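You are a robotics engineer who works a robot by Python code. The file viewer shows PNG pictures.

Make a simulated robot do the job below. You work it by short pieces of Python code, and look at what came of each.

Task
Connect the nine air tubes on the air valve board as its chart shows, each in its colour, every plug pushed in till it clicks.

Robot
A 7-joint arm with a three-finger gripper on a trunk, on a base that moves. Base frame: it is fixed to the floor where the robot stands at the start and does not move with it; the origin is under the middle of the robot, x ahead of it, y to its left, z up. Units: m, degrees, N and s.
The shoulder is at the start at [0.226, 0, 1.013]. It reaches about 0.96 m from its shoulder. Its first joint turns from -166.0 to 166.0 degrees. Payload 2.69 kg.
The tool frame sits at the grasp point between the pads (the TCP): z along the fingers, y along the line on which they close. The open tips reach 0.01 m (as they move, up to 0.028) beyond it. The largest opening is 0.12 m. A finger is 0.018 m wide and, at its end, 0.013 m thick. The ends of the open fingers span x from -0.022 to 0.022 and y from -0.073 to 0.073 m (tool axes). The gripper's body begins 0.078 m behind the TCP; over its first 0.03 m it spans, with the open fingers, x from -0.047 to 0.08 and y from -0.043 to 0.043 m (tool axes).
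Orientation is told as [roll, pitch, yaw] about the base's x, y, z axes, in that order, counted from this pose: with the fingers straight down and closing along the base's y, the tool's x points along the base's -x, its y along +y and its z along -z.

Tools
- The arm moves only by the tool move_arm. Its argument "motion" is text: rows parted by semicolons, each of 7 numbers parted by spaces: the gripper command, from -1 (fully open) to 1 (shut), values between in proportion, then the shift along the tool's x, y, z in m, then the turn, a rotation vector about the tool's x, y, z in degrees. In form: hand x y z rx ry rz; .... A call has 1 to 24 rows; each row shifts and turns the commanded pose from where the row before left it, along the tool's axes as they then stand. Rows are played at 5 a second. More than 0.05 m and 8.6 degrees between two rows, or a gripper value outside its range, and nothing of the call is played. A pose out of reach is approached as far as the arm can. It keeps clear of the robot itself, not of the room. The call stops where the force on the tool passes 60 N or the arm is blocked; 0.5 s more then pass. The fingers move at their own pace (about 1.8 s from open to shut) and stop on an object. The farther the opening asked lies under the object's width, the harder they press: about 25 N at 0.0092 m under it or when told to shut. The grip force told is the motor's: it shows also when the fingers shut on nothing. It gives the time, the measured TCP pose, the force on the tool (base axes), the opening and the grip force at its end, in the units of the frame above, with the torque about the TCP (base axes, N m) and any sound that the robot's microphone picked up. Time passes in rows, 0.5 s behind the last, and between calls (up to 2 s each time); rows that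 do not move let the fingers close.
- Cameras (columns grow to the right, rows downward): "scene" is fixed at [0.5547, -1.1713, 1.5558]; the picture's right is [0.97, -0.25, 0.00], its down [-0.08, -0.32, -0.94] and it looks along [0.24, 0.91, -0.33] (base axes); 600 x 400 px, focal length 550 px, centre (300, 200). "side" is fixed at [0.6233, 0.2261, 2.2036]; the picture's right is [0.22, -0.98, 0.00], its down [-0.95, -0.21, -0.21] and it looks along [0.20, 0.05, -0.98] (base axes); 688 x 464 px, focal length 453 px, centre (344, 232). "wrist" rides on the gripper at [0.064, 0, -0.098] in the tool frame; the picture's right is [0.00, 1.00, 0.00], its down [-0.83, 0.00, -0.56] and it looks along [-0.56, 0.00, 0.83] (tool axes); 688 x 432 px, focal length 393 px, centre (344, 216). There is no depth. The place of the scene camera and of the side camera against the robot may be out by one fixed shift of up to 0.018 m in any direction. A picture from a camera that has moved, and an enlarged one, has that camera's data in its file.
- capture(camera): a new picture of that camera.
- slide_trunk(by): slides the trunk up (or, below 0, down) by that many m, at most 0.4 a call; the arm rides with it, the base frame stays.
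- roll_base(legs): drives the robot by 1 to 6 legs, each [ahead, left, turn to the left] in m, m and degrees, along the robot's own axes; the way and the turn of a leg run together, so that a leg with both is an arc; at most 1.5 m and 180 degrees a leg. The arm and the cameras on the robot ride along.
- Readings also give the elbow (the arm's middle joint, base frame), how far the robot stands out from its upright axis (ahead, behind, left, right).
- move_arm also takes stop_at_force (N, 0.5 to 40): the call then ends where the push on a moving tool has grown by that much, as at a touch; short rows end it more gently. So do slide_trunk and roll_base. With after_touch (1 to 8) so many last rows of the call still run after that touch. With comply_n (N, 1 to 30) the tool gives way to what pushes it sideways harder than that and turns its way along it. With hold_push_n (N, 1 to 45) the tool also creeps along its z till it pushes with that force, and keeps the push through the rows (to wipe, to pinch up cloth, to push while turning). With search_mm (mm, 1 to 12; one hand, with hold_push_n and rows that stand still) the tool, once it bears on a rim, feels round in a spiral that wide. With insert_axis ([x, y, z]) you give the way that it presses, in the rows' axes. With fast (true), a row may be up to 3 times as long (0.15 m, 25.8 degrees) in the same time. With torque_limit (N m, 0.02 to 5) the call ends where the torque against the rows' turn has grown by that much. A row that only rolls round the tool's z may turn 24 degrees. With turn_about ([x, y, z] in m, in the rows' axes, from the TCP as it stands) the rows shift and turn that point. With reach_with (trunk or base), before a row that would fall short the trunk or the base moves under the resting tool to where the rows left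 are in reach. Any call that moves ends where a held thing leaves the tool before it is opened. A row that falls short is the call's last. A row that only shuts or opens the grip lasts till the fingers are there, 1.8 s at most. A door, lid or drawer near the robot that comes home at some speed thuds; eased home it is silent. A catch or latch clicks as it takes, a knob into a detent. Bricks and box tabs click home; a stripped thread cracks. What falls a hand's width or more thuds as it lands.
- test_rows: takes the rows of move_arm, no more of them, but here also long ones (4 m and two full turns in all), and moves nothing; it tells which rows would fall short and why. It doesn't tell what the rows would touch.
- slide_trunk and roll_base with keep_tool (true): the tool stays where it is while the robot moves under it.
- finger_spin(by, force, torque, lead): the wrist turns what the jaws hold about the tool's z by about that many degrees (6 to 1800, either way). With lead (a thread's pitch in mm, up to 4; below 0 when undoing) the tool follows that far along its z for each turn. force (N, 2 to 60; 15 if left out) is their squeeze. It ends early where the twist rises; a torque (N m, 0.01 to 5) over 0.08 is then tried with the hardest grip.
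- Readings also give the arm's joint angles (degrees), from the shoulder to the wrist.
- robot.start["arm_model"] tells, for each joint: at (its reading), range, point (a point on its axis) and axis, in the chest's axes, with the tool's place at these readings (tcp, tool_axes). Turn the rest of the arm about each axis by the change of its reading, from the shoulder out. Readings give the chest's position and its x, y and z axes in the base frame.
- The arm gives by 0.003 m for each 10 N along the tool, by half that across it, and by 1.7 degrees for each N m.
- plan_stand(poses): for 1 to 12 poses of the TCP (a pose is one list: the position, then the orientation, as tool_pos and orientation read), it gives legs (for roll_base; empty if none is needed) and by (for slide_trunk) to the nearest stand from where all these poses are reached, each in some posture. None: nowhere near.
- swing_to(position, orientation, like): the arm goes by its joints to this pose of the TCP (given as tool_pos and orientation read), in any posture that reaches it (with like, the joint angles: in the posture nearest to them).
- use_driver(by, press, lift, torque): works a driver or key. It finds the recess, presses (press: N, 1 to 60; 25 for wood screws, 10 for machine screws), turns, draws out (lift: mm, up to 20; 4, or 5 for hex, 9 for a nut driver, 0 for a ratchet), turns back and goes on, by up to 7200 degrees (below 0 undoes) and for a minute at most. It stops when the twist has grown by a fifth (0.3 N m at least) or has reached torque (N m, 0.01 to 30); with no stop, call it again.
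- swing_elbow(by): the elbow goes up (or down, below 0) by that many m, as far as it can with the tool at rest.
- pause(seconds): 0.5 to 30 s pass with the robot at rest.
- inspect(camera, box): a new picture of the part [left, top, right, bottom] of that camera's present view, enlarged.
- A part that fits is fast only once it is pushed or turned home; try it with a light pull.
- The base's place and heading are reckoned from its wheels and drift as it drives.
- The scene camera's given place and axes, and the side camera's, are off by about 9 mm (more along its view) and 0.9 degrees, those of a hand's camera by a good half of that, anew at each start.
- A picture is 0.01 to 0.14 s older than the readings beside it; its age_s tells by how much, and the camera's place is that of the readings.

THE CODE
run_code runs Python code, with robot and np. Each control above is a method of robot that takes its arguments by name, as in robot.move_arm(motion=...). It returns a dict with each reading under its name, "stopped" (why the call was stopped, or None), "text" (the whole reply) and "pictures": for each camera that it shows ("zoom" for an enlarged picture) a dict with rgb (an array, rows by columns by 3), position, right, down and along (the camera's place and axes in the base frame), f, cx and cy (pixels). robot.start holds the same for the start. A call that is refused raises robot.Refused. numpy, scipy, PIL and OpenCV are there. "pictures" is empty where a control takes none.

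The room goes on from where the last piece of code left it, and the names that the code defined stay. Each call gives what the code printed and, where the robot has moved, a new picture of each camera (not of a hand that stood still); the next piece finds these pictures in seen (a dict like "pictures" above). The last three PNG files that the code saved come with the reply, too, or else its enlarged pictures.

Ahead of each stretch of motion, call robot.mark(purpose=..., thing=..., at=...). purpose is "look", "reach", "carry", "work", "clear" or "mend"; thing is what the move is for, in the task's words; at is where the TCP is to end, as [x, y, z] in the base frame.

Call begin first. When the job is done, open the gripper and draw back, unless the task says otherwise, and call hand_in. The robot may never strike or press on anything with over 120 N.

Request:
begin()

```text
The code runs in /workdir/runs/start0.
t: 0.0
tool_pos: [0.449, -0.3685, 0.9994]
orientation: [0.0, 0.0, -0.1]
contact_force: [0.3, 1.0, -0.3]
ft_torque: [0.02, 0.01, -0.04]
width: 0.1199
gripper_force: 0.1
joint angles: [114.6, 103.4, -65.9, 107.1, 110.9, -108.1, -1.1]
elbow: [0.1101, -0.3306, 1.1123]
trunk travel left (down, up): [-0.59, 0.023]
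robot x, y, heading: [-0.0011, -0.0016, 0.1]
stands out: [0.496, 0.306, 0.306, 0.45]
chest position: [0.1253, 0.0003, 1.0138]
chest axes: [[1.0, 0.0, 0.0], [0.0, 1.0, 0.0], [0.0, 0.0, 1.0]]
at 0 s; pictures: scene, wrist, side
```

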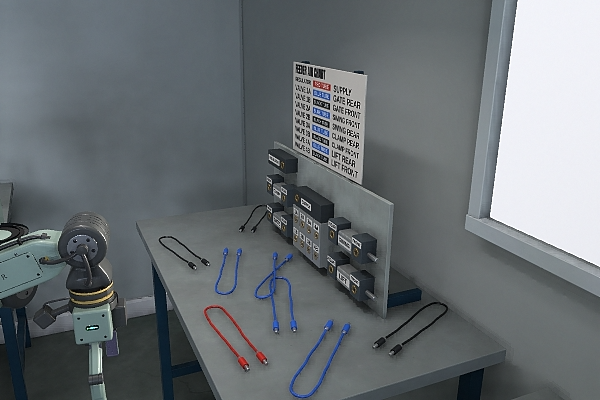

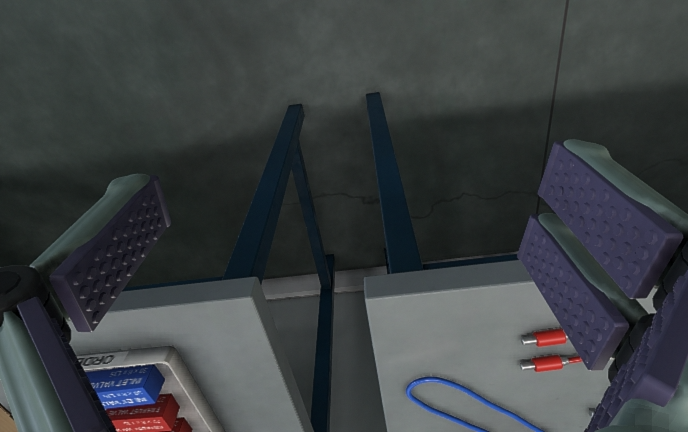

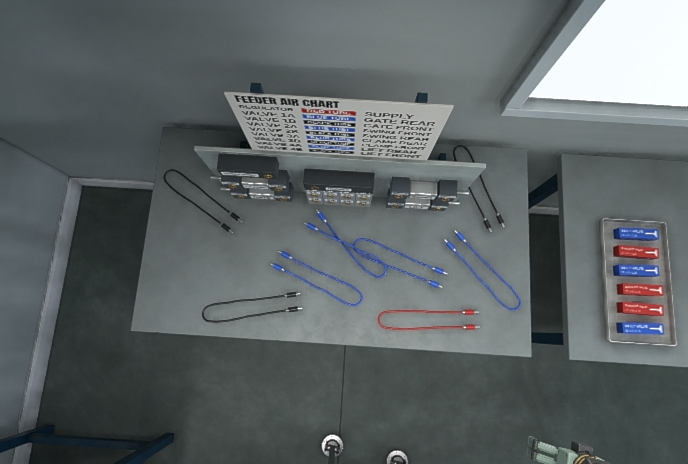

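```python
print(robot.start.keys())
print(robot.start['text'])
print(robot.start['arm_model'])
for k,v in robot.start['pictures'].items():
    print(k,{a:b for a,b in v.items() if a!='rgb'})
r=robot.inspect(camera='scene',box=[280,55,380,190])
r=robot.inspect(camera='scene',box=[255,135,400,320])
r=robot.inspect(camera='side',box=[185,80,495,230])
```

```text
dict_keys(['stopped', 'text', 't', 'tool_pos', 'orientation', 'contact_force', 'ft_torque', 'width', 'gripper_force', 'joint angles', 'elbow', 'trunk travel left (down, up)', 'robot x, y, heading', 'stands out', 'chest position', 'chest axes', 'pictures', 'arm_model'])
t: 0.0
tool_pos: [0.449, -0.3685, 0.9994]
orientation: [0.0, 0.0, -0.1]
contact_force: [0.3, 1.0, -0.3]
ft_torque: [0.02, 0.01, -0.04]
width: 0.1199
gripper_force: 0.1
joint angles: [114.6, 103.4, -65.9, 107.1, 110.9, -108.1, -1.1]
elbow: [0.1101, -0.3306, 1.1123]
trunk travel left (down, up): [-0.59, 0.023]
robot x, y, heading: [-0.0011, -0.0016, 0.1]
stands out: [0.496, 0.306, 0.306, 0.45]
chest position: [0.1253, 0.0003, 1.0138]
chest axes: [[1.0, 0.0, 0.0], [0.0, 1.0, 0.0], [0.0, 0.0, 1.0]]
{'at': [114.55, 103.42, -65.86, 107.14, 110.9, -108.12, -1.11], 'range': [[-164.0, 164.0], [-66.0, 124.0], [-147.0, 147.0], [2.0, 147.0], [-164.0, 164.0], [-115.0, 115.0], [-172.0, 172.0]], 'point': [[0.1, 0.0, 0.1], [0.1, 0.0, 0.0], [0.0563, -0.0956, 0.0251], [-0.0148, -0.3288, 0.0976], [0.09, -0.3639, 0.1455], [0.3226, -0.3686, 0.2218], [0.3226, -0.3686, 0.1518]], 'axis': [[0.0, 0.0, -1.0], [-0.9096, 0.4156, 0.0], [-0.4042, -0.8847, 0.2321], [-0.2839, 0.3626, 0.8876], [0.95, -0.0191, 0.3117], [-0.0202, -0.9998, 0.0001], [0.0007, -0.0001, -1.0]], 'slides': [False, False, False, False, False, False, False], 'tcp': [0.3227, -0.3686, -0.0136], 'tool_axes': [[-1.0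, 0.0008, -0.0007], [0.0008, 1.0, -0.0001], [0.0007, -0.0001, -1.0]]}
scene {'position': array([ 0.5547, -1.1713,  1.5558]), 'right': array([ 0.9672, -0.2541,  0.    ]), 'down': array([-0.0844, -0.321 , -0.9433]), 'along': array([ 0.2397,  0.9123, -0.3319]), 'f': 549.5, 'cx': 300.0, 'cy': 200.0, 'age_s': 0.04}
wrist {'position': array([ 0.3837, -0.3694,  1.096 ]), 'right': array([-0.0032,  1.    ,  0.001 ]), 'down': array([0.831 , 0.0021, 0.5561]), 'along': array([ 0.5561,  0.0025, -0.831 ]), 'f': 392.9, 'cx': 344.0, 'cy': 216.0, 'age_s': 0.034}
side {'position': array([0.6233, 0.2261, 2.2036]), 'right': array([ 0.2179, -0.976 ,  0.    ]), 'down': array([-0.9543, -0.213 , -0.2097]), 'along': array([ 0.2046,  0.0457, -0.9778]), 'f': 452.8, 'cx': 344.0, 'cy': 232.0, 'age_s': 0.03}
at 0 s; pictures: 002_zoom.png, 003_zoom.png, 004_zoom.png
```

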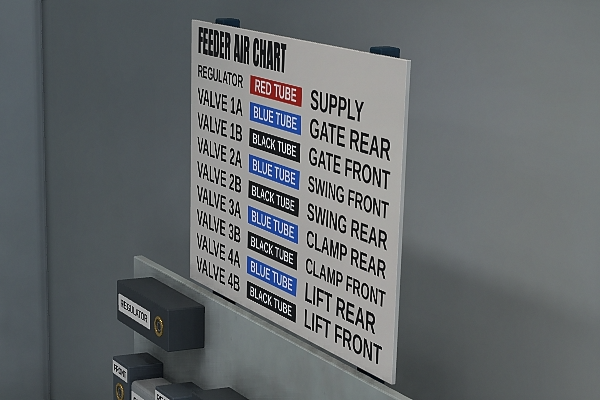

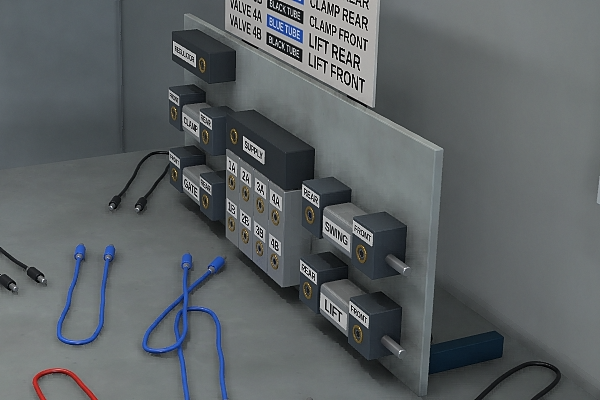

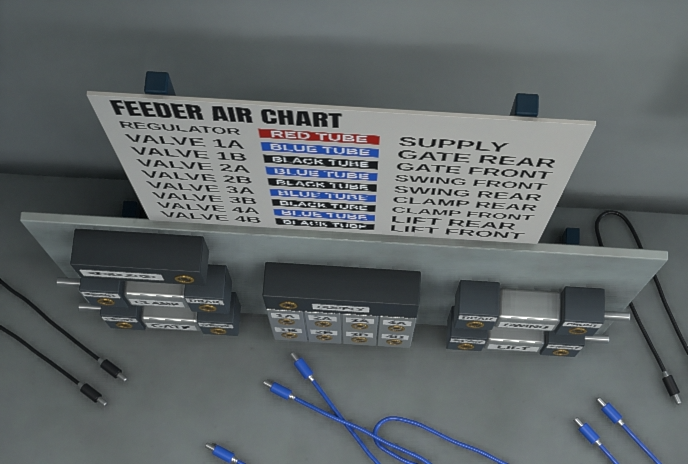

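```python
r=robot.inspect(camera='side',box=[120,110,550,370])
r=robot.inspect(camera='scene',box=[130,190,510,400])
r=robot.inspect(camera='scene',box=[258,140,340,270])
```

```text
at 0 s; pictures: 005_zoom.png, 006_zoom.png, 007_zoom.png
```

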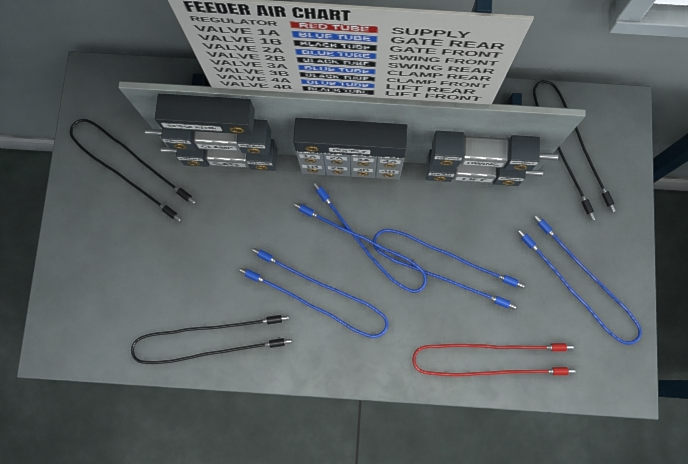

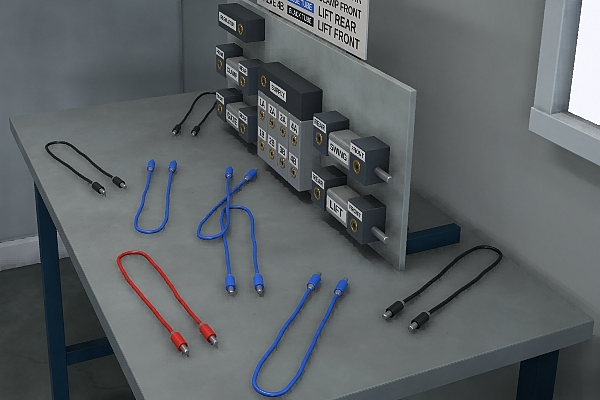

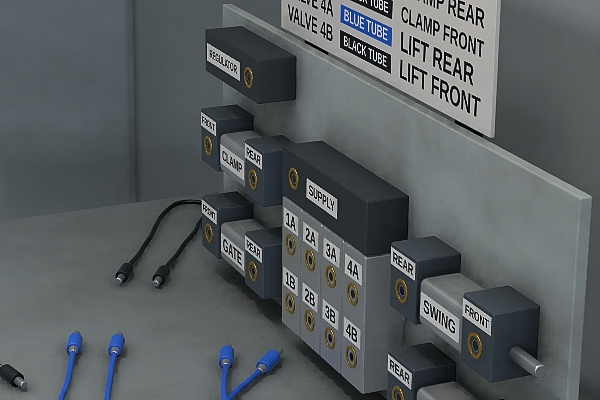

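```python
r=robot.inspect(camera='side',box=[130,110,300,250])
r=robot.inspect(camera='side',box=[400,110,688,370])
r=robot.inspect(camera='scene',box=[340,230,520,380])
```

```text
at 0 s; pictures: 008_zoom.png, 009_zoom.png, 010_zoom.png
```

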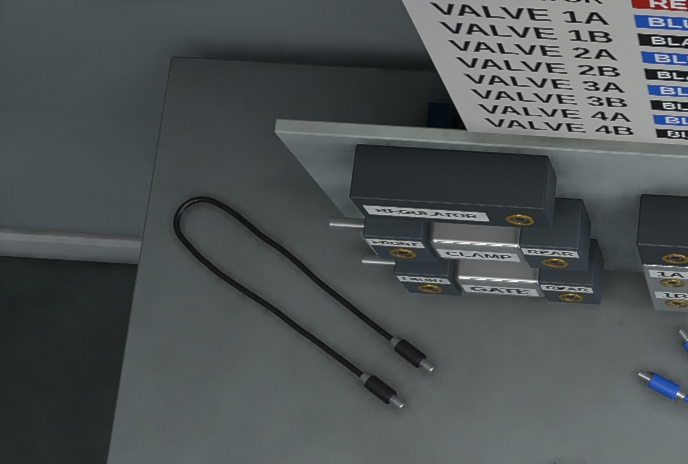

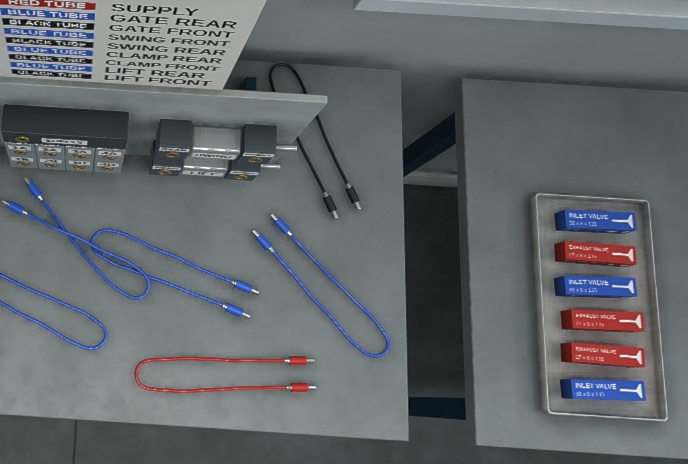

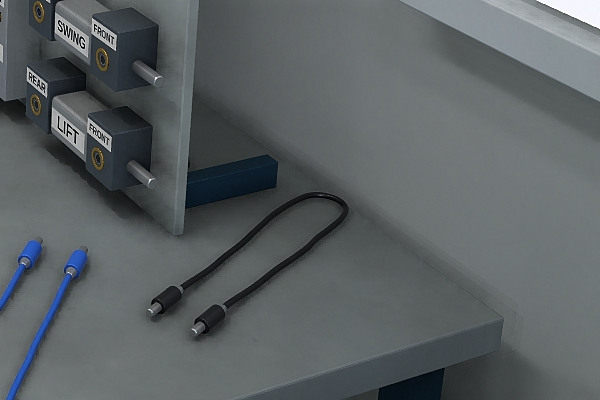

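```python
r=robot.inspect(camera='scene',box=[0,160,200,400])
r=robot.inspect(camera='side',box=[0,250,344,464])
r=robot.inspect(camera='side',box=[344,250,688,464])
```

```text
at 0 s; pictures: 011_zoom.png, 012_zoom.png, 013_zoom.png
```

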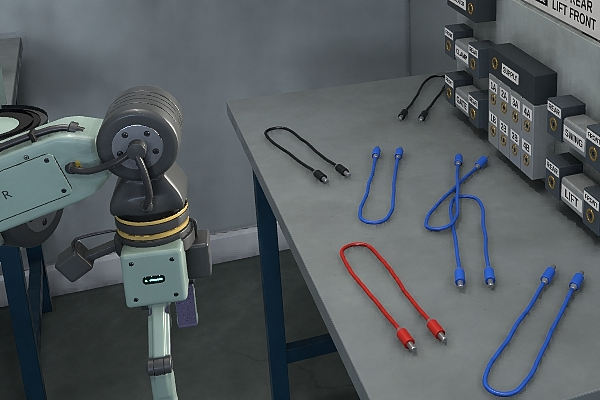

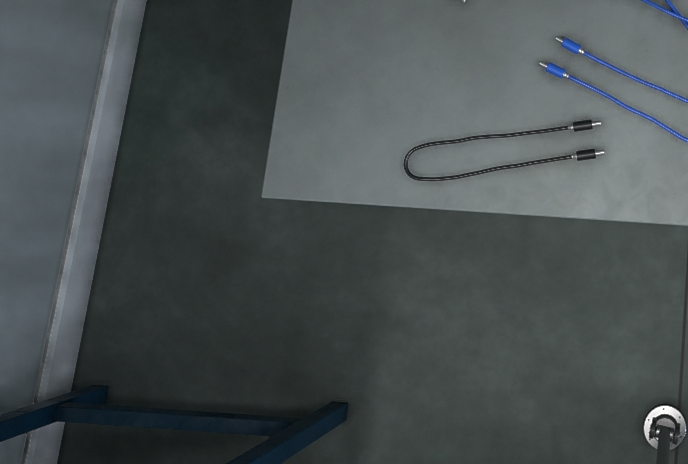

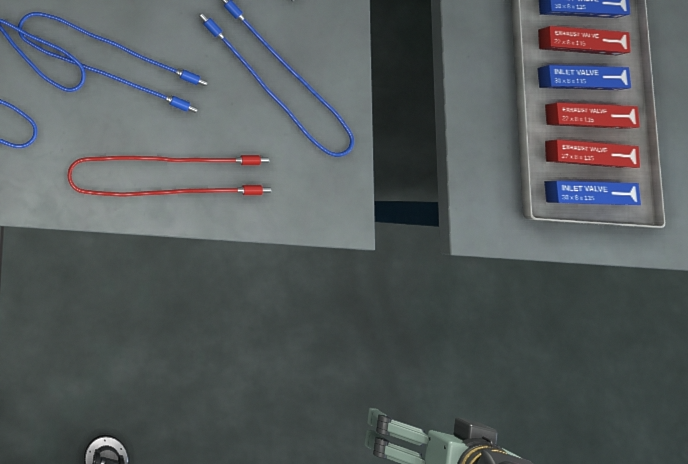

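```python
import numpy as np, cv2
from PIL import Image, ImageDraw
np.set_printoptions(precision=4,suppress=True,linewidth=160)
def ray(p,u,v):
    d=np.array(p['along'])+np.array(p['right'])*(u-p['cx'])/p['f']+np.array(p['down'])*(v-p['cy'])/p['f']
    return np.array(p['position'],float),d/np.linalg.norm(d)
def proj(p,X):
    d=np.array(X)-p['position']
    z=d@p['along']
    return np.array([p['cx']+p['f']*(d@p['right'])/z,p['cy']+p['f']*(d@p['down'])/z])
def tri(*obs):
    A=np.zeros((3,3));b=np.zeros(3);R=[]
    for p,u,v in obs:
        o,d=ray(p,u,v);M=np.eye(3)-np.outer(d,d);A+=M;b+=M@o;R.append((o,M))
    X=np.linalg.solve(A,b)
    return X,[round(float(np.linalg.norm(M@(X-o))),4) for o,M in R]
def onz(p,u,v,z):
    o,d=ray(p,u,v);return o+d*(z-o[2])/d[2]
S0=robot.start['pictures']['scene'];D0=robot.start['pictures']['side'];W0=robot.start['pictures']['wrist']
zs=robot.inspect(camera='scene',box=[255,135,400,320])['pictures']['zoom']
zd=robot.inspect(camera='side',box=[185,80,495,230])['pictures']['zoom']
print({a:b for a,b in zs.items() if a!='rgb'})
print({a:b for a,b in zd.items() if a!='rgb'})
pts={'reg':((203,65),(184,279)),'supply':((234,136),(287,304)),'swingR':((310,214),(474,324)),'swingF':((362,254),(580,330)),'liftR':((307,290),(466,347)),'liftF':((359,336),(563,352)),
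'boardTL':((184,15),(21,221)),'boardTR':((437,151),(668,260))}
for k,(a,b) in pts.items(): print(k,*tri((zs,*a),(zd,*b)))
print('table corner FL',*tri((S0,136,222),(D0,131,331)))
print('table corner BR',*tri((S0,505,350),(D0,527,150)))
print('red1',*tri((S0,244,363),(D0,470,327)),*tri((S0,262,357),(D0,470,312)))
print('red w',*tri((S0,244,363),(D0,470,327),(W0,550,338)),*tri((S0,262,357),(D0,470,312),(W0,550,364)))
```

```text
{'position': array([ 0.5547, -1.1713,  1.5558]), 'right': array([ 0.9672, -0.2541,  0.    ]), 'down': array([-0.0844, -0.321 , -0.9433]), 'along': array([ 0.2397,  0.9123, -0.3319]), 'f': 1188.1, 'cx': 240.5, 'cy': 140.5, 'age_s': 0.04}
{'position': array([0.6233, 0.2261, 2.2036]), 'right': array([ 0.2179, -0.976 ,  0.    ]), 'down': array([-0.9543, -0.213 , -0.2097]), 'along': array([ 0.2046,  0.0457, -0.9778]), 'f': 1004.9, 'cx': 352.9, 'cy': 402.9, 'age_s': 0.03}
reg [0.9498 0.5074 1.0731] [0.0124, 0.0124]
supply [0.9684 0.3922 0.9974] [0.0127, 0.0127]
swingR [1.0057 0.1571 0.9675] [0.0105, 0.0105]
swingF [1.0269 0.0242 0.9688] [0.0105, 0.0105]
liftR [1.004  0.1554 0.861 ] [0.0112, 0.0112]
liftF [1.027  0.0235 0.8603] [0.0106, 0.0106]
boardTL [0.9652 0.7019 1.1049] [0.0146, 0.0146]
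boardTR [ 1.0848 -0.0358  1.1132] [0.0081, 0.0081]
table corner FL [0.4605 0.8621 0.7837] [0.015, 0.015]
table corner BR [ 1.3075 -0.2327  0.8007] [0.0099, 0.0099]
red1 [ 0.7042 -0.1423  0.8093] [0.0078, 0.0078] [ 0.7473 -0.1342  0.8121] [0.0085, 0.0085]
red w [ 0.7078 -0.148   0.8197] [0.0136, 0.0082, 0.0123] [ 0.7498 -0.1386  0.822 ] [0.0137, 0.0077, 0.0105]
at 0 s; pictures: 014_zoom.png, 015_zoom.png
```

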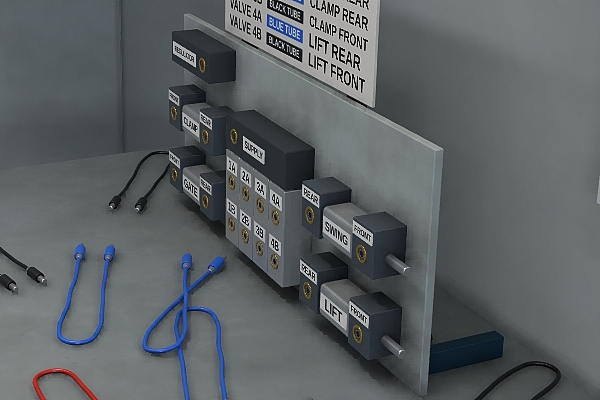

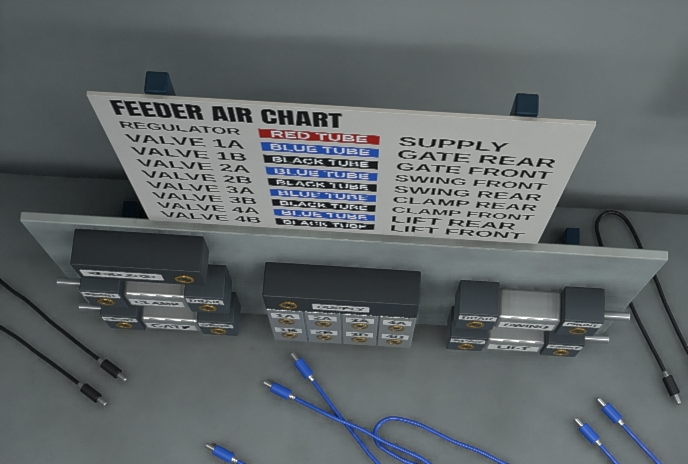

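```python
r=robot.inspect(camera='scene',box=[370,240,460,330])
r=robot.inspect(camera='side',box=[410,125,510,200])
r=robot.inspect(camera='side',box=[180,110,280,180])
```

```text
at 0 s; pictures: 016_zoom.png, 017_zoom.png, 018_zoom.png
```

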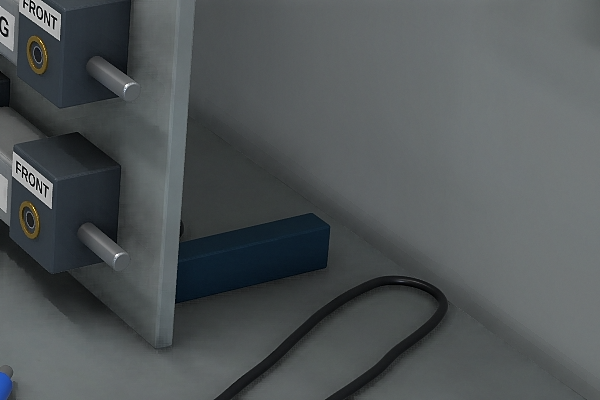

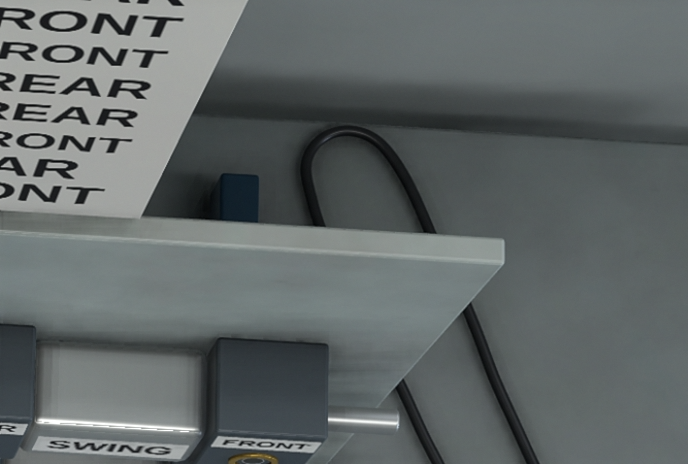

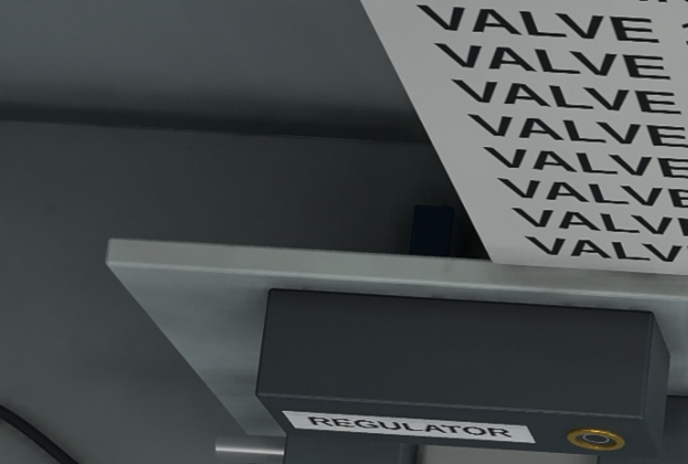

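```python
r=robot.inspect(camera='scene',box=[380,275,410,305])
z=r['pictures']['zoom']
im=z['rgb'].astype(float);im=np.clip((im-10)*3,0,255).astype(np.uint8)
Image.fromarray(im).save('a.png')
for zz in (0.80,0.81): print(onz(S0,390.5,291.5,zz))
```

```text
[1.1497 0.0915 0.8   ]
[1.1418 0.0748 0.81  ]
at 0 s; pictures: a.png
```

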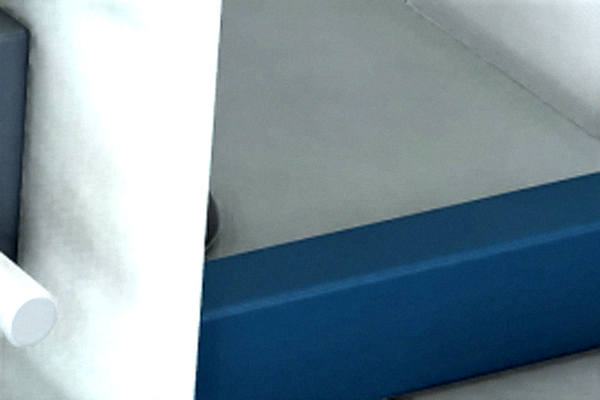

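```python
r=robot.inspect(camera='scene',box=[0,205,150,400]);zh=r['pictures']['zoom']
r=robot.inspect(camera='wrist',box=[500,310,615,385]);zp=r['pictures']['zoom']
r=robot.inspect(camera='side',box=[440,295,500,340]);zp2=r['pictures']['zoom']
for z in (zh,zp,zp2): print({a:b for a,b in z.items() if a!='rgb'})
```

```text
{'position': array([ 0.5547, -1.1713,  1.5558]), 'right': array([ 0.9672, -0.2541,  0.    ]), 'down': array([-0.0844, -0.321 , -0.9433]), 'along': array([ 0.2397,  0.9123, -0.3319]), 'f': 1127.2, 'cx': 615.4, 'cy': -10.3, 'age_s': 0.04}
{'position': array([ 0.3837, -0.3694,  1.096 ]), 'right': array([-0.0032,  1.    ,  0.001 ]), 'down': array([0.831 , 0.0021, 0.5561]), 'along': array([ 0.5561,  0.0025, -0.831 ]), 'f': 2263.0, 'cx': -885.8, 'cy': -541.4, 'age_s': 0.034}
{'position': array([0.6233, 0.2261, 2.2036]), 'right': array([ 0.2179, -0.976 ,  0.    ]), 'down': array([-0.9543, -0.213 , -0.2097]), 'along': array([ 0.2046,  0.0457, -0.9778]), 'f': 4668.6, 'cx': -955.2, 'cy': -649.6, 'age_s': 0.03}
at 0 s; pictures: 020_zoom.png, 021_zoom.png, 022_zoom.png
```

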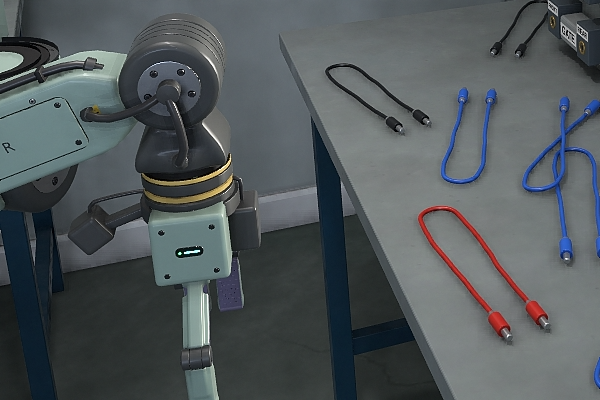

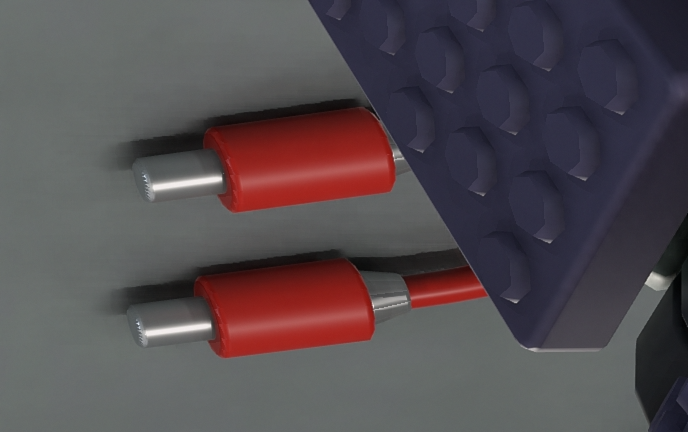

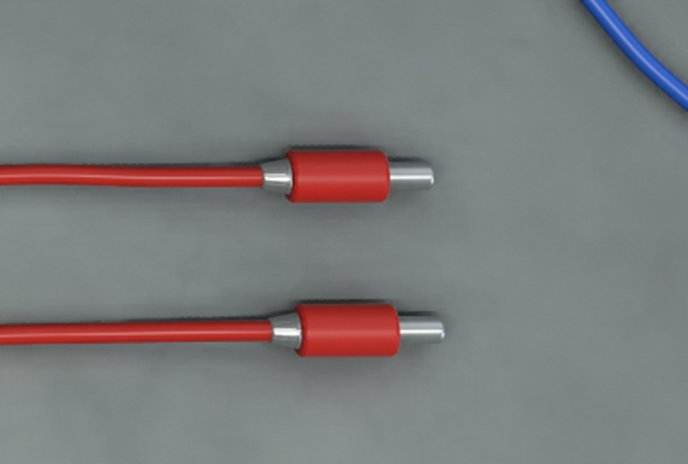

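```python
def ony(p,u,v,y):
    o,d=ray(p,u,v);return o+d*(y-o[1])/d[1]
tcp=np.array(robot.start['tool_pos'])
for n,(u,v,dy) in {'j6 centre':(170,90,-0.05),'j6 right':(220,88,-0.05),'j6 left':(120,88,-0.05),'j6 far top':(176,15,0.06),'ring r':(236,190,0),'ring l':(143,192,0),'box r top':(258,195,-0.01),'box r bot':(260,246,-0.01),'body rb':(230,278,-0.04),'body lb':(156,287,-0.04),'cam l':(66,232,0),'cam b':(90,255,-0.02),'cam r':(115,237,-0.02),'cable':(89,203,0)}.items():
    print(n,ony(zh,u,v,tcp[1]+dy)-tcp)
print(proj(zh,tcp+[0,-0.05,0.2354]),proj(zh,W0['position']),proj(zh,tcp+[0,-0.043,0.078]))
r=robot.inspect(camera='side',box=[515,415,615,464])
r=robot.inspect(camera='scene',box=[20,205,135,400])
```

```text
j6 centre [-0.009  -0.05    0.2383]
j6 right [ 0.023  -0.05    0.2361]
j6 left [-0.04   -0.05    0.2434]
j6 far top [-0.0139  0.06    0.253 ]
ring r [ 0.0196 -0.      0.1301]
ring l [-0.0453 -0.      0.1378]
box r top [ 0.0358 -0.01    0.129 ]
box r bot [ 0.0329 -0.01    0.0853]
body rb [ 0.0121 -0.04    0.0797]
body lb [-0.0391 -0.04    0.0807]
cam l [-0.1017 -0.      0.1126]
cam b [-0.0836 -0.02    0.1025]
cam r [-0.065  -0.02    0.1146]
cable [-0.0829 -0.      0.1341]
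[184.5894  92.5469] [121.906  244.7017] [212.7191 284.6557]
at 0 s; pictures: 023_zoom.png, 024_zoom.png
```

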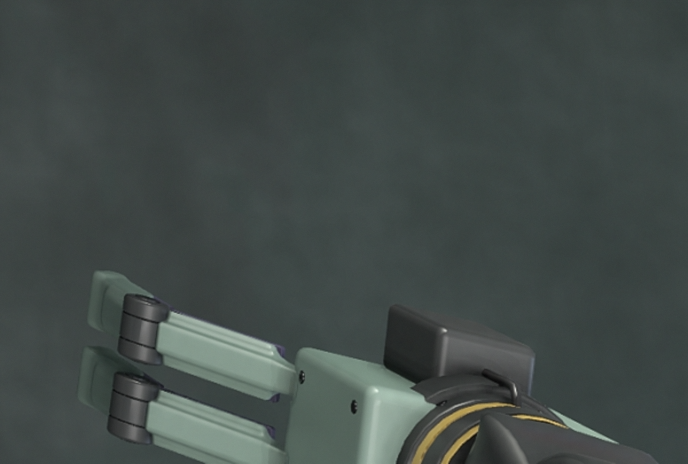

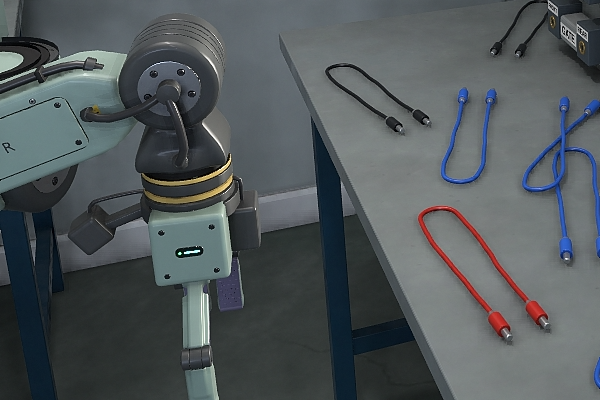

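```python
th=np.radians(9.3)
N_=np.array([np.cos(th),np.sin(th),0]);L_=np.array([-np.sin(th),np.cos(th),0]);UP=np.array([0,0,1.])
def b(X): return np.array([X@N_,X@L_,X[2]])
for n,(u,v,z) in {'wall corner floor':(81,186,0),'left wall floor':(40,420,0),'left wall floor2':(60,300,0),'back skirting':(150,188,0),'caster1':(332,445,0.05),'caster2':(397,458,0.05),'FL':(131,331,.8),'BL':(162,126,.8),'FR':(531,357,.8),'BR':(527,150,.8),'t2 FL':(569,359,.8),'t2 BL':(561,154,.8),'other leg':(48,428,0.0),'other leg2':(168,436,0.0)}.items():
    print(n,b(onz(D0,u,v,z)))
zs2=robot.inspect(camera='scene',box=[280,55,380,190])['pictures']['zoom']
for n,a,c in [('postL',(228,20),(157,76)),('postR',(386,49),(526,98)),('chartTL',(192,20),(87,93)),('chartTR',(407,60),(596,123))]:
    X,e=tri((zs2,*a),(zd,*c));print(n,b(X),e)
X,e=tri((zs,498,333),(zd,573,229));print('foot end top',b(X),e)
r=robot.inspect(camera='side',box=[290,410,440,464])
r=robot.inspect(camera='wrist',box=[0,130,200,360])
r=robot.inspect(camera='wrist',box=[490,120,688,400])
```

```text
wall corner floor [1.2856 1.4992 0.    ]
left wall floor [0.1664 1.4863 0.    ]
left wall floor2 [0.7101 1.4975 0.    ]
back skirting [1.2952 1.1471 0.    ]
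caster1 [0.1486 0.1467 0.05  ]
caster2 [ 0.112  -0.1417  0.05  ]
FL [0.609  0.7661 0.8   ]
BL [1.2785 0.7669 0.8   ]
FR [ 0.6022 -0.441   0.8   ]
BR [ 1.2628 -0.4471  0.8   ]
t2 FL [ 0.6029 -0.5543  0.8   ]
t2 BL [ 1.2552 -0.5585  0.8   ]
other leg [0.1346 1.4431 0.    ]
other leg2 [0.1322 0.8928 0.    ]
postL [1.0911 0.3242 1.4018] [0.0141, 0.0141]
postR [1.0906 0.0025 1.4043] [0.011, 0.011]
chartTL [1.0756 0.3847 1.3965] [0.0129, 0.0129]
chartTR [ 1.0736 -0.0594  1.4016] [0.0095, 0.0095]
foot end top [ 1.2101 -0.1597  0.831 ] [0.0111, 0.0111]
at 0 s; pictures: 026_zoom.png, 027_zoom.png, 028_zoom.png
```

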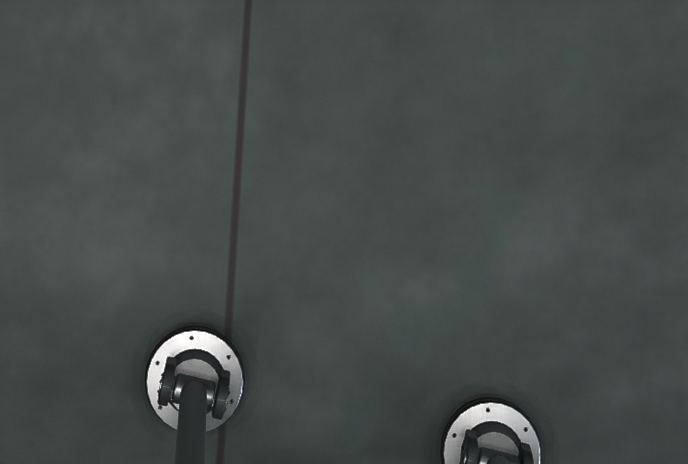

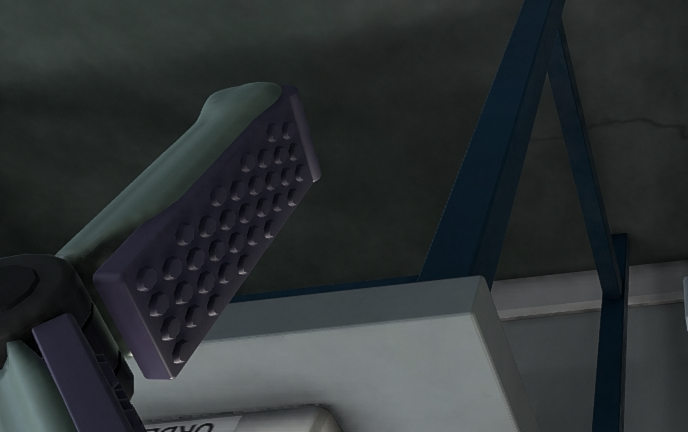

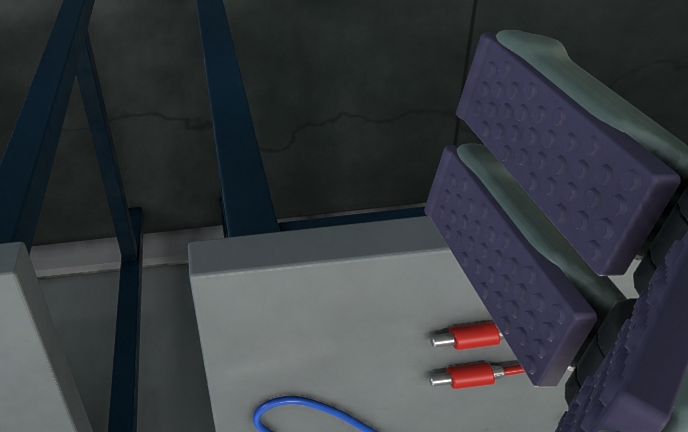

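```python
za=robot.inspect(camera='wrist',box=[30,165,200,340])['pictures']['zoom']
zb=robot.inspect(camera='wrist',box=[520,135,688,305])['pictures']['zoom']
zc=robot.inspect(camera='wrist',box=[500,205,660,375])['pictures']['zoom']
for i,z in enumerate((za,zb,zc)):
    print(z['f'],z['cx'],z['cy'])
    im=np.clip(z['rgb'].astype(float)*2.2,0,255).astype(np.uint8)
    Image.fromarray(im).resize((1376,864),Image.LANCZOS).save(f'p{i}.png')
```

```text
969.9 849.2 125.9
998.4 -186.2 205.8
998.4 -186.2 28.0
at 0 s; pictures: p0.png, p1.png, p2.png
```

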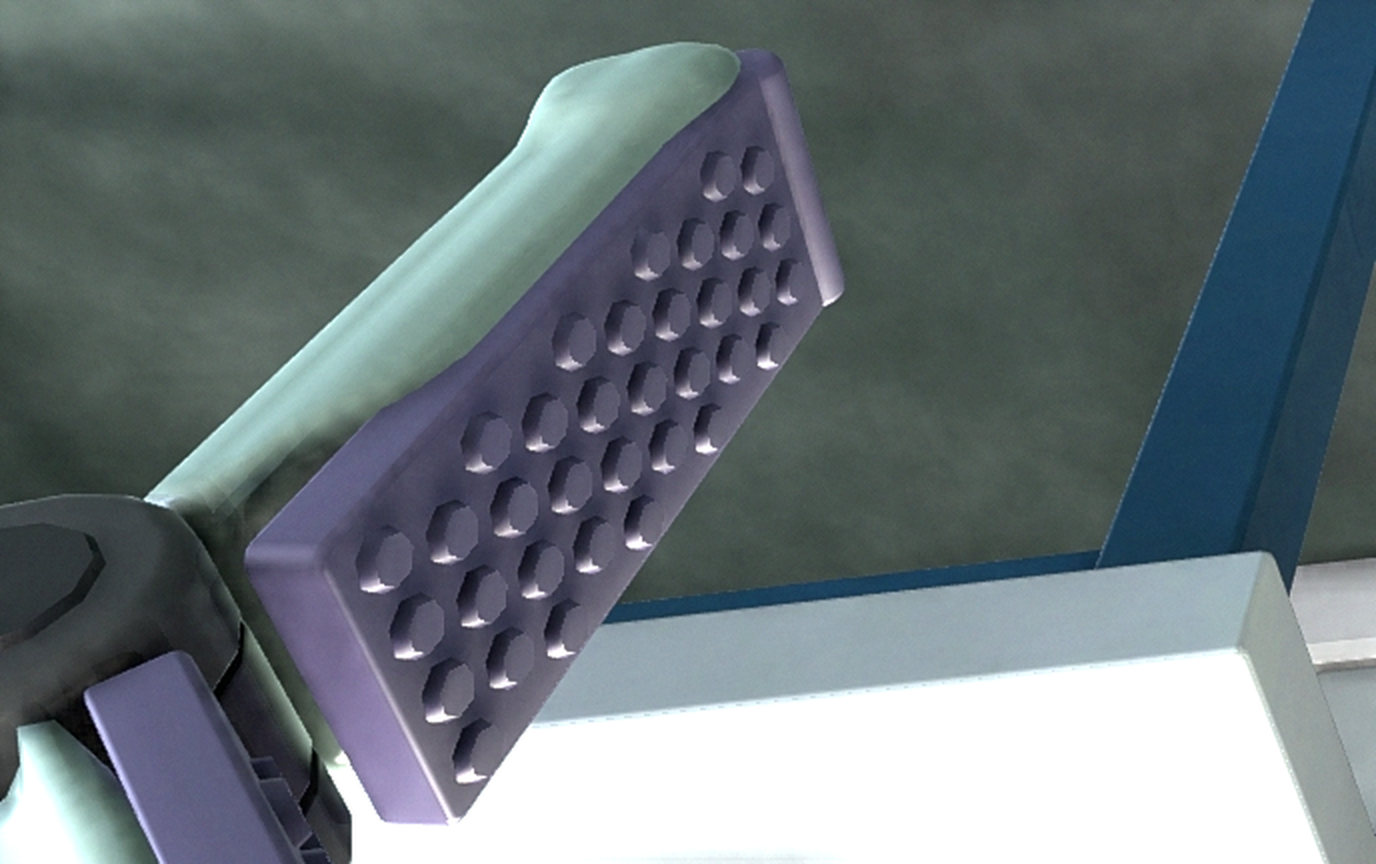

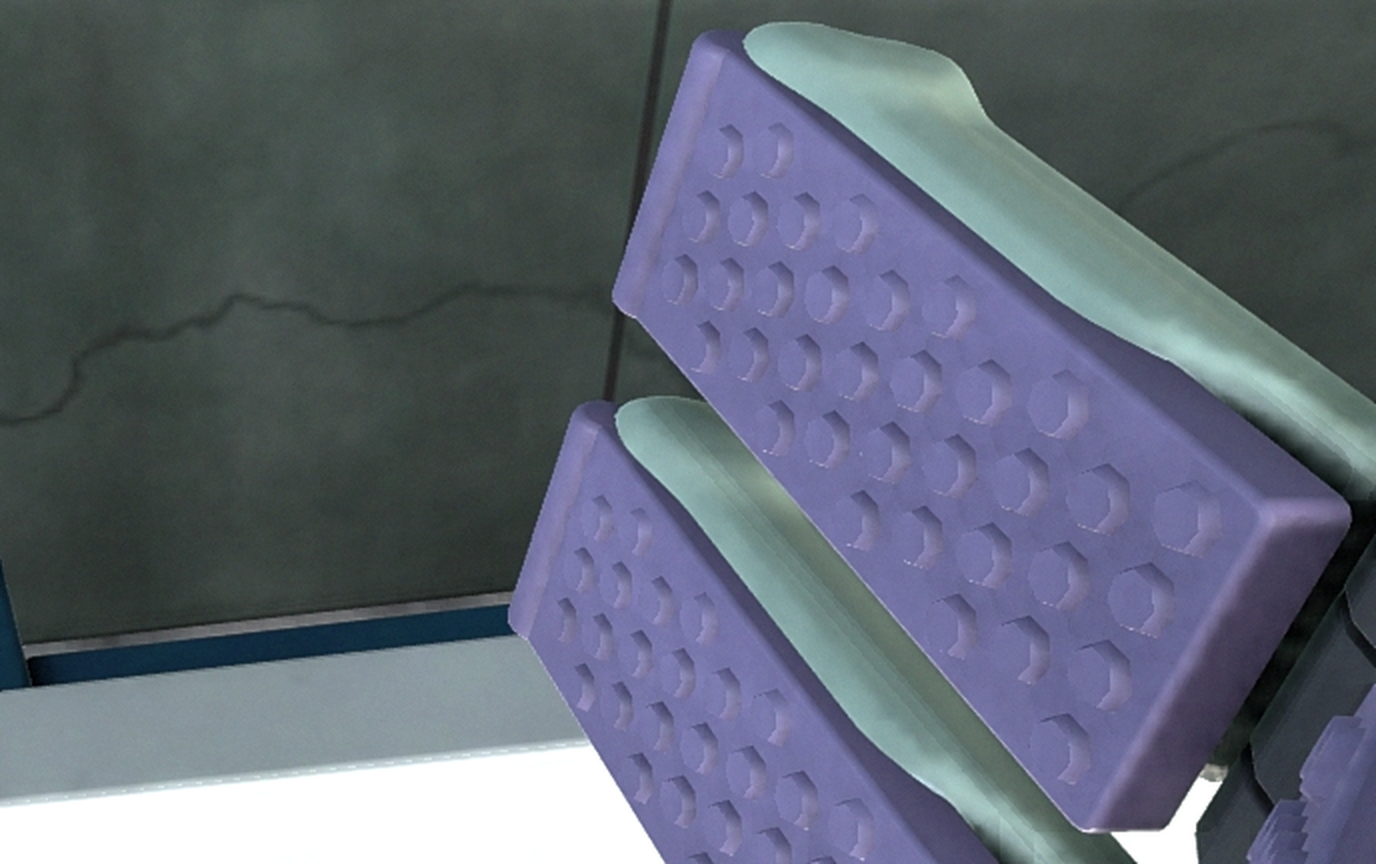

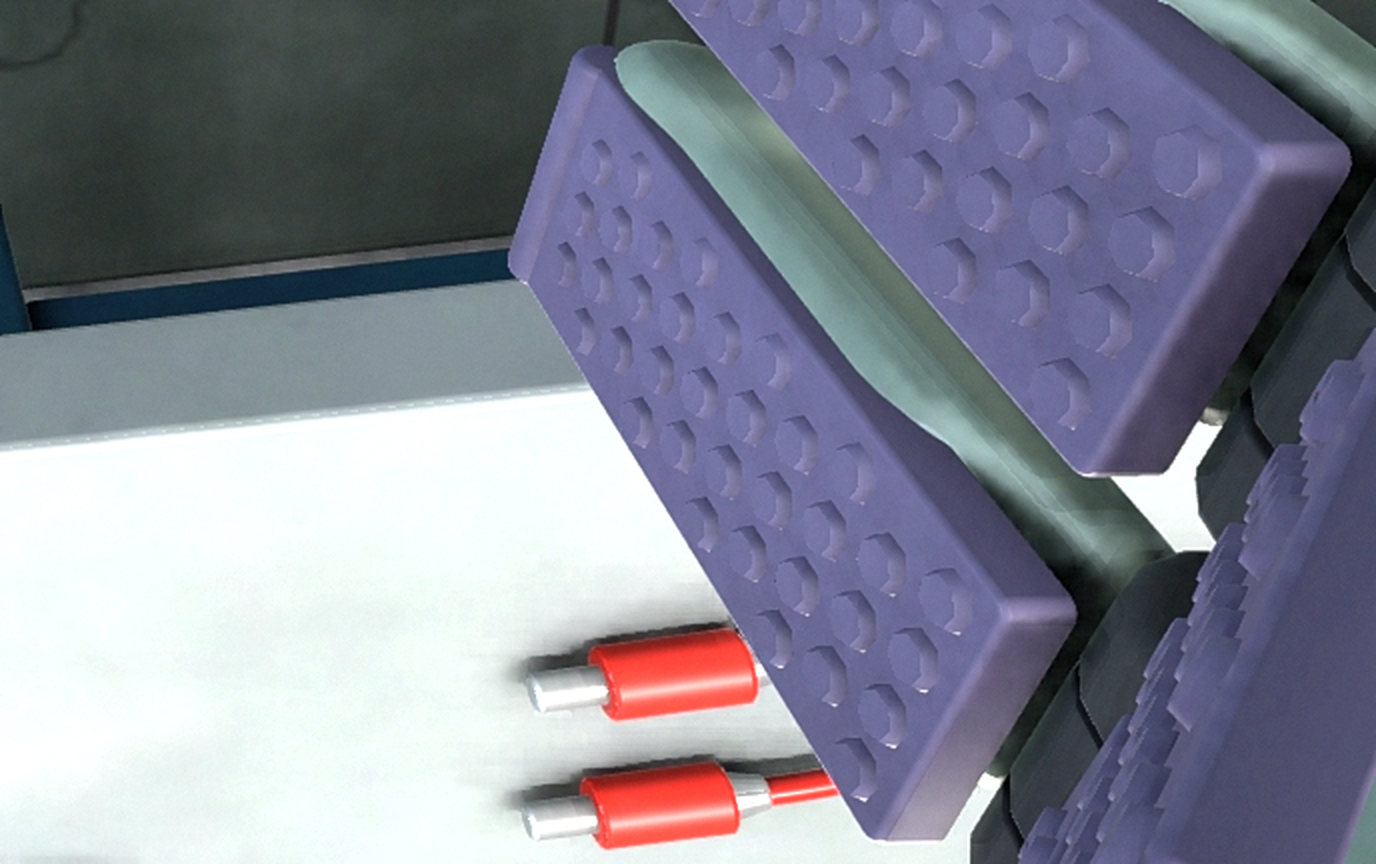

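```python
from scipy.spatial.transform import Rotation as Rot, Slerp
from scipy.optimize import least_squares
R0=np.diag([-1.,1,-1])
def Rof(o): return Rot.from_euler('xyz',o,degrees=True).as_matrix()@R0
def oof(R): return Rot.from_matrix(R@R0).as_euler('xyz',degrees=True)
def camR(p): return np.array([p['right'],p['down'],p['along']]).T
Rt=Rof(robot.start['orientation']);pt=np.array(robot.start['tool_pos'])
print('given cam in tool',Rt.T@(W0['position']-pt));print(Rt.T@camR(W0))
Cn=np.array([0.064,0,-0.098]);a34=np.arctan2(0.5561,0.831)
RCn=np.array([[0,1,0],[-np.cos(a34),0,-np.sin(a34)],[-np.sin(a34),0,np.cos(a34)]]).T
obs=[(za,0,-1,[(388,558),(720,174),(478,750),(771,344)],[(777,57),(843,291)]),
     (zb,0.013,1,[(1180,517),(770,149),(1053,748),(700,347)],[(697,40),(614,297)]),
     (zc,-0.013,1,[(940,598),(633,175),(848,767),(579,330)],[(576,54),(510,264)])]
def res(x,pr=False):
    C=Cn+x[:3];R=RCn@Rot.from_rotvec(x[3:6]).as_matrix();sx,zb_,zt_,yy,ex=x[6:11];out=[]
    for z,xc,s,st,tp in obs:
        P=[(xc+sx,s*yy,zb_),(xc+sx,s*yy,zt_),(xc-sx,s*yy,zb_),(xc-sx,s*yy,zt_),(xc+ex,s*yy,0.0097),(xc-ex,s*yy,0.0097)]
        for X,(u,v),w in zip(P,st+tp,[1,1,1,1,.5,.5]):
            c=R.T@(np.array(X)-C)
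            out+=[w*(z['cx']+z['f']*c[0]/c[2]-u/2),w*(z['cy']+z['f']*c[1]/c[2]-v/2)]
    out+=[(yy-0.06)/0.0002]+list(x[:3]/0.005)+list(x[3:6]/0.01)
    return np.array(out)
s=least_squares(res,[0,0,0,0,0,0,0.0065,-0.03,0.005,0.06,0.0085],x_scale=0.001)
print(s.x[:3],np.degrees(s.x[3:6]),s.x[6:]);print(s.fun.round(1))
cov=np.linalg.inv(s.jac.T@s.jac);print(np.sqrt(np.diag(cov)))
HE=s.x[:6].copy()
```

```text
given cam in tool [ 0.0653 -0.001  -0.0966]
[[ 0.0049 -0.831  -0.5561]
 [ 1.      0.0036  0.0035]
 [-0.001  -0.5561  0.831 ]]
[ 0.0016 -0.0029 -0.0025] [ 1.0262  0.4815 -0.6283] [ 0.0063 -0.0347 -0.0005  0.0606  0.0087]
[ 1.8  0.1 -1.8 -1.5  2.2  1.8 -1.6 -1.  -0.7 -0.3 -1.6 -1.4 -1.6 -1.7 -0.4  0.2  0.2 -1.4 -0.  -1.1  0.6 -1.1  0.3 -0.2 -0.1  2.3  0.4  0.6  0.6  2.8 -0.
  0.4  0.7 -0.1  0.3 -0.3  2.9  0.3 -0.6 -0.5  1.8  0.8 -1.1]
[0.0002 0.0003 0.0004 0.0017 0.0021 0.0005 0.     0.0002 0.0002 0.0001 0.0001]
at 0 s; pictures: none, as the robot has not moved
```

```python
AM=robot.start['arm_model'];q0=np.array(AM['at']);QR=np.array(AM['range']);JP=np.array(AM['point']);JA=np.array(AM['axis']);JA/=np.linalg.norm(JA,axis=1)[:,None]
def fk(q):
    R=np.eye(3);t=np.zeros(3);pts=[];axs=[]
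    for i in range(7):
        pts.append(R@JP[i]+t);axs.append(R@JA[i])
        Ri=Rot.from_rotvec(JA[i]*np.radians(q[i]-q0[i])).as_matrix()
        t=R@(JP[i]-Ri@JP[i])+t;R=R@Ri
    return R@np.array(AM['tcp'])+t,R@np.array(AM['tool_axes']).T,np.array(pts),np.array(axs)
p,R,pts,axs=fk(np.zeros(7));print(p,R,pts,axs,sep='\n')
zz=[robot.inspect(camera='side',box=bx)['pictures']['zoom'] for bx in ([425,135,535,265],[255,195,455,320],[150,160,320,335])]
```

```text
[ 0.1    -0.0001 -0.9554]
[[-1.      0.      0.    ]
 [ 0.      1.     -0.0001]
 [-0.     -0.0001 -1.    ]]
[[ 0.1     0.      0.1   ]
 [ 0.1     0.      0.    ]
 [ 0.1    -0.     -0.1081]
 [ 0.1353 -0.     -0.36  ]
 [ 0.1    -0.     -0.4751]
 [ 0.1    -0.0001 -0.72  ]
 [ 0.1    -0.0001 -0.79  ]]
[[ 0.      0.     -1.    ]
 [-0.0001 -1.      0.    ]
 [ 0.      0.     -1.    ]
 [-0.0001 -1.      0.    ]
 [ 0.0001 -0.     -1.    ]
 [-0.     -1.      0.0001]
 [ 0.     -0.0001 -1.    ]]
at 0 s; pictures: 032_zoom.png, 033_zoom.png, 034_zoom.png
```

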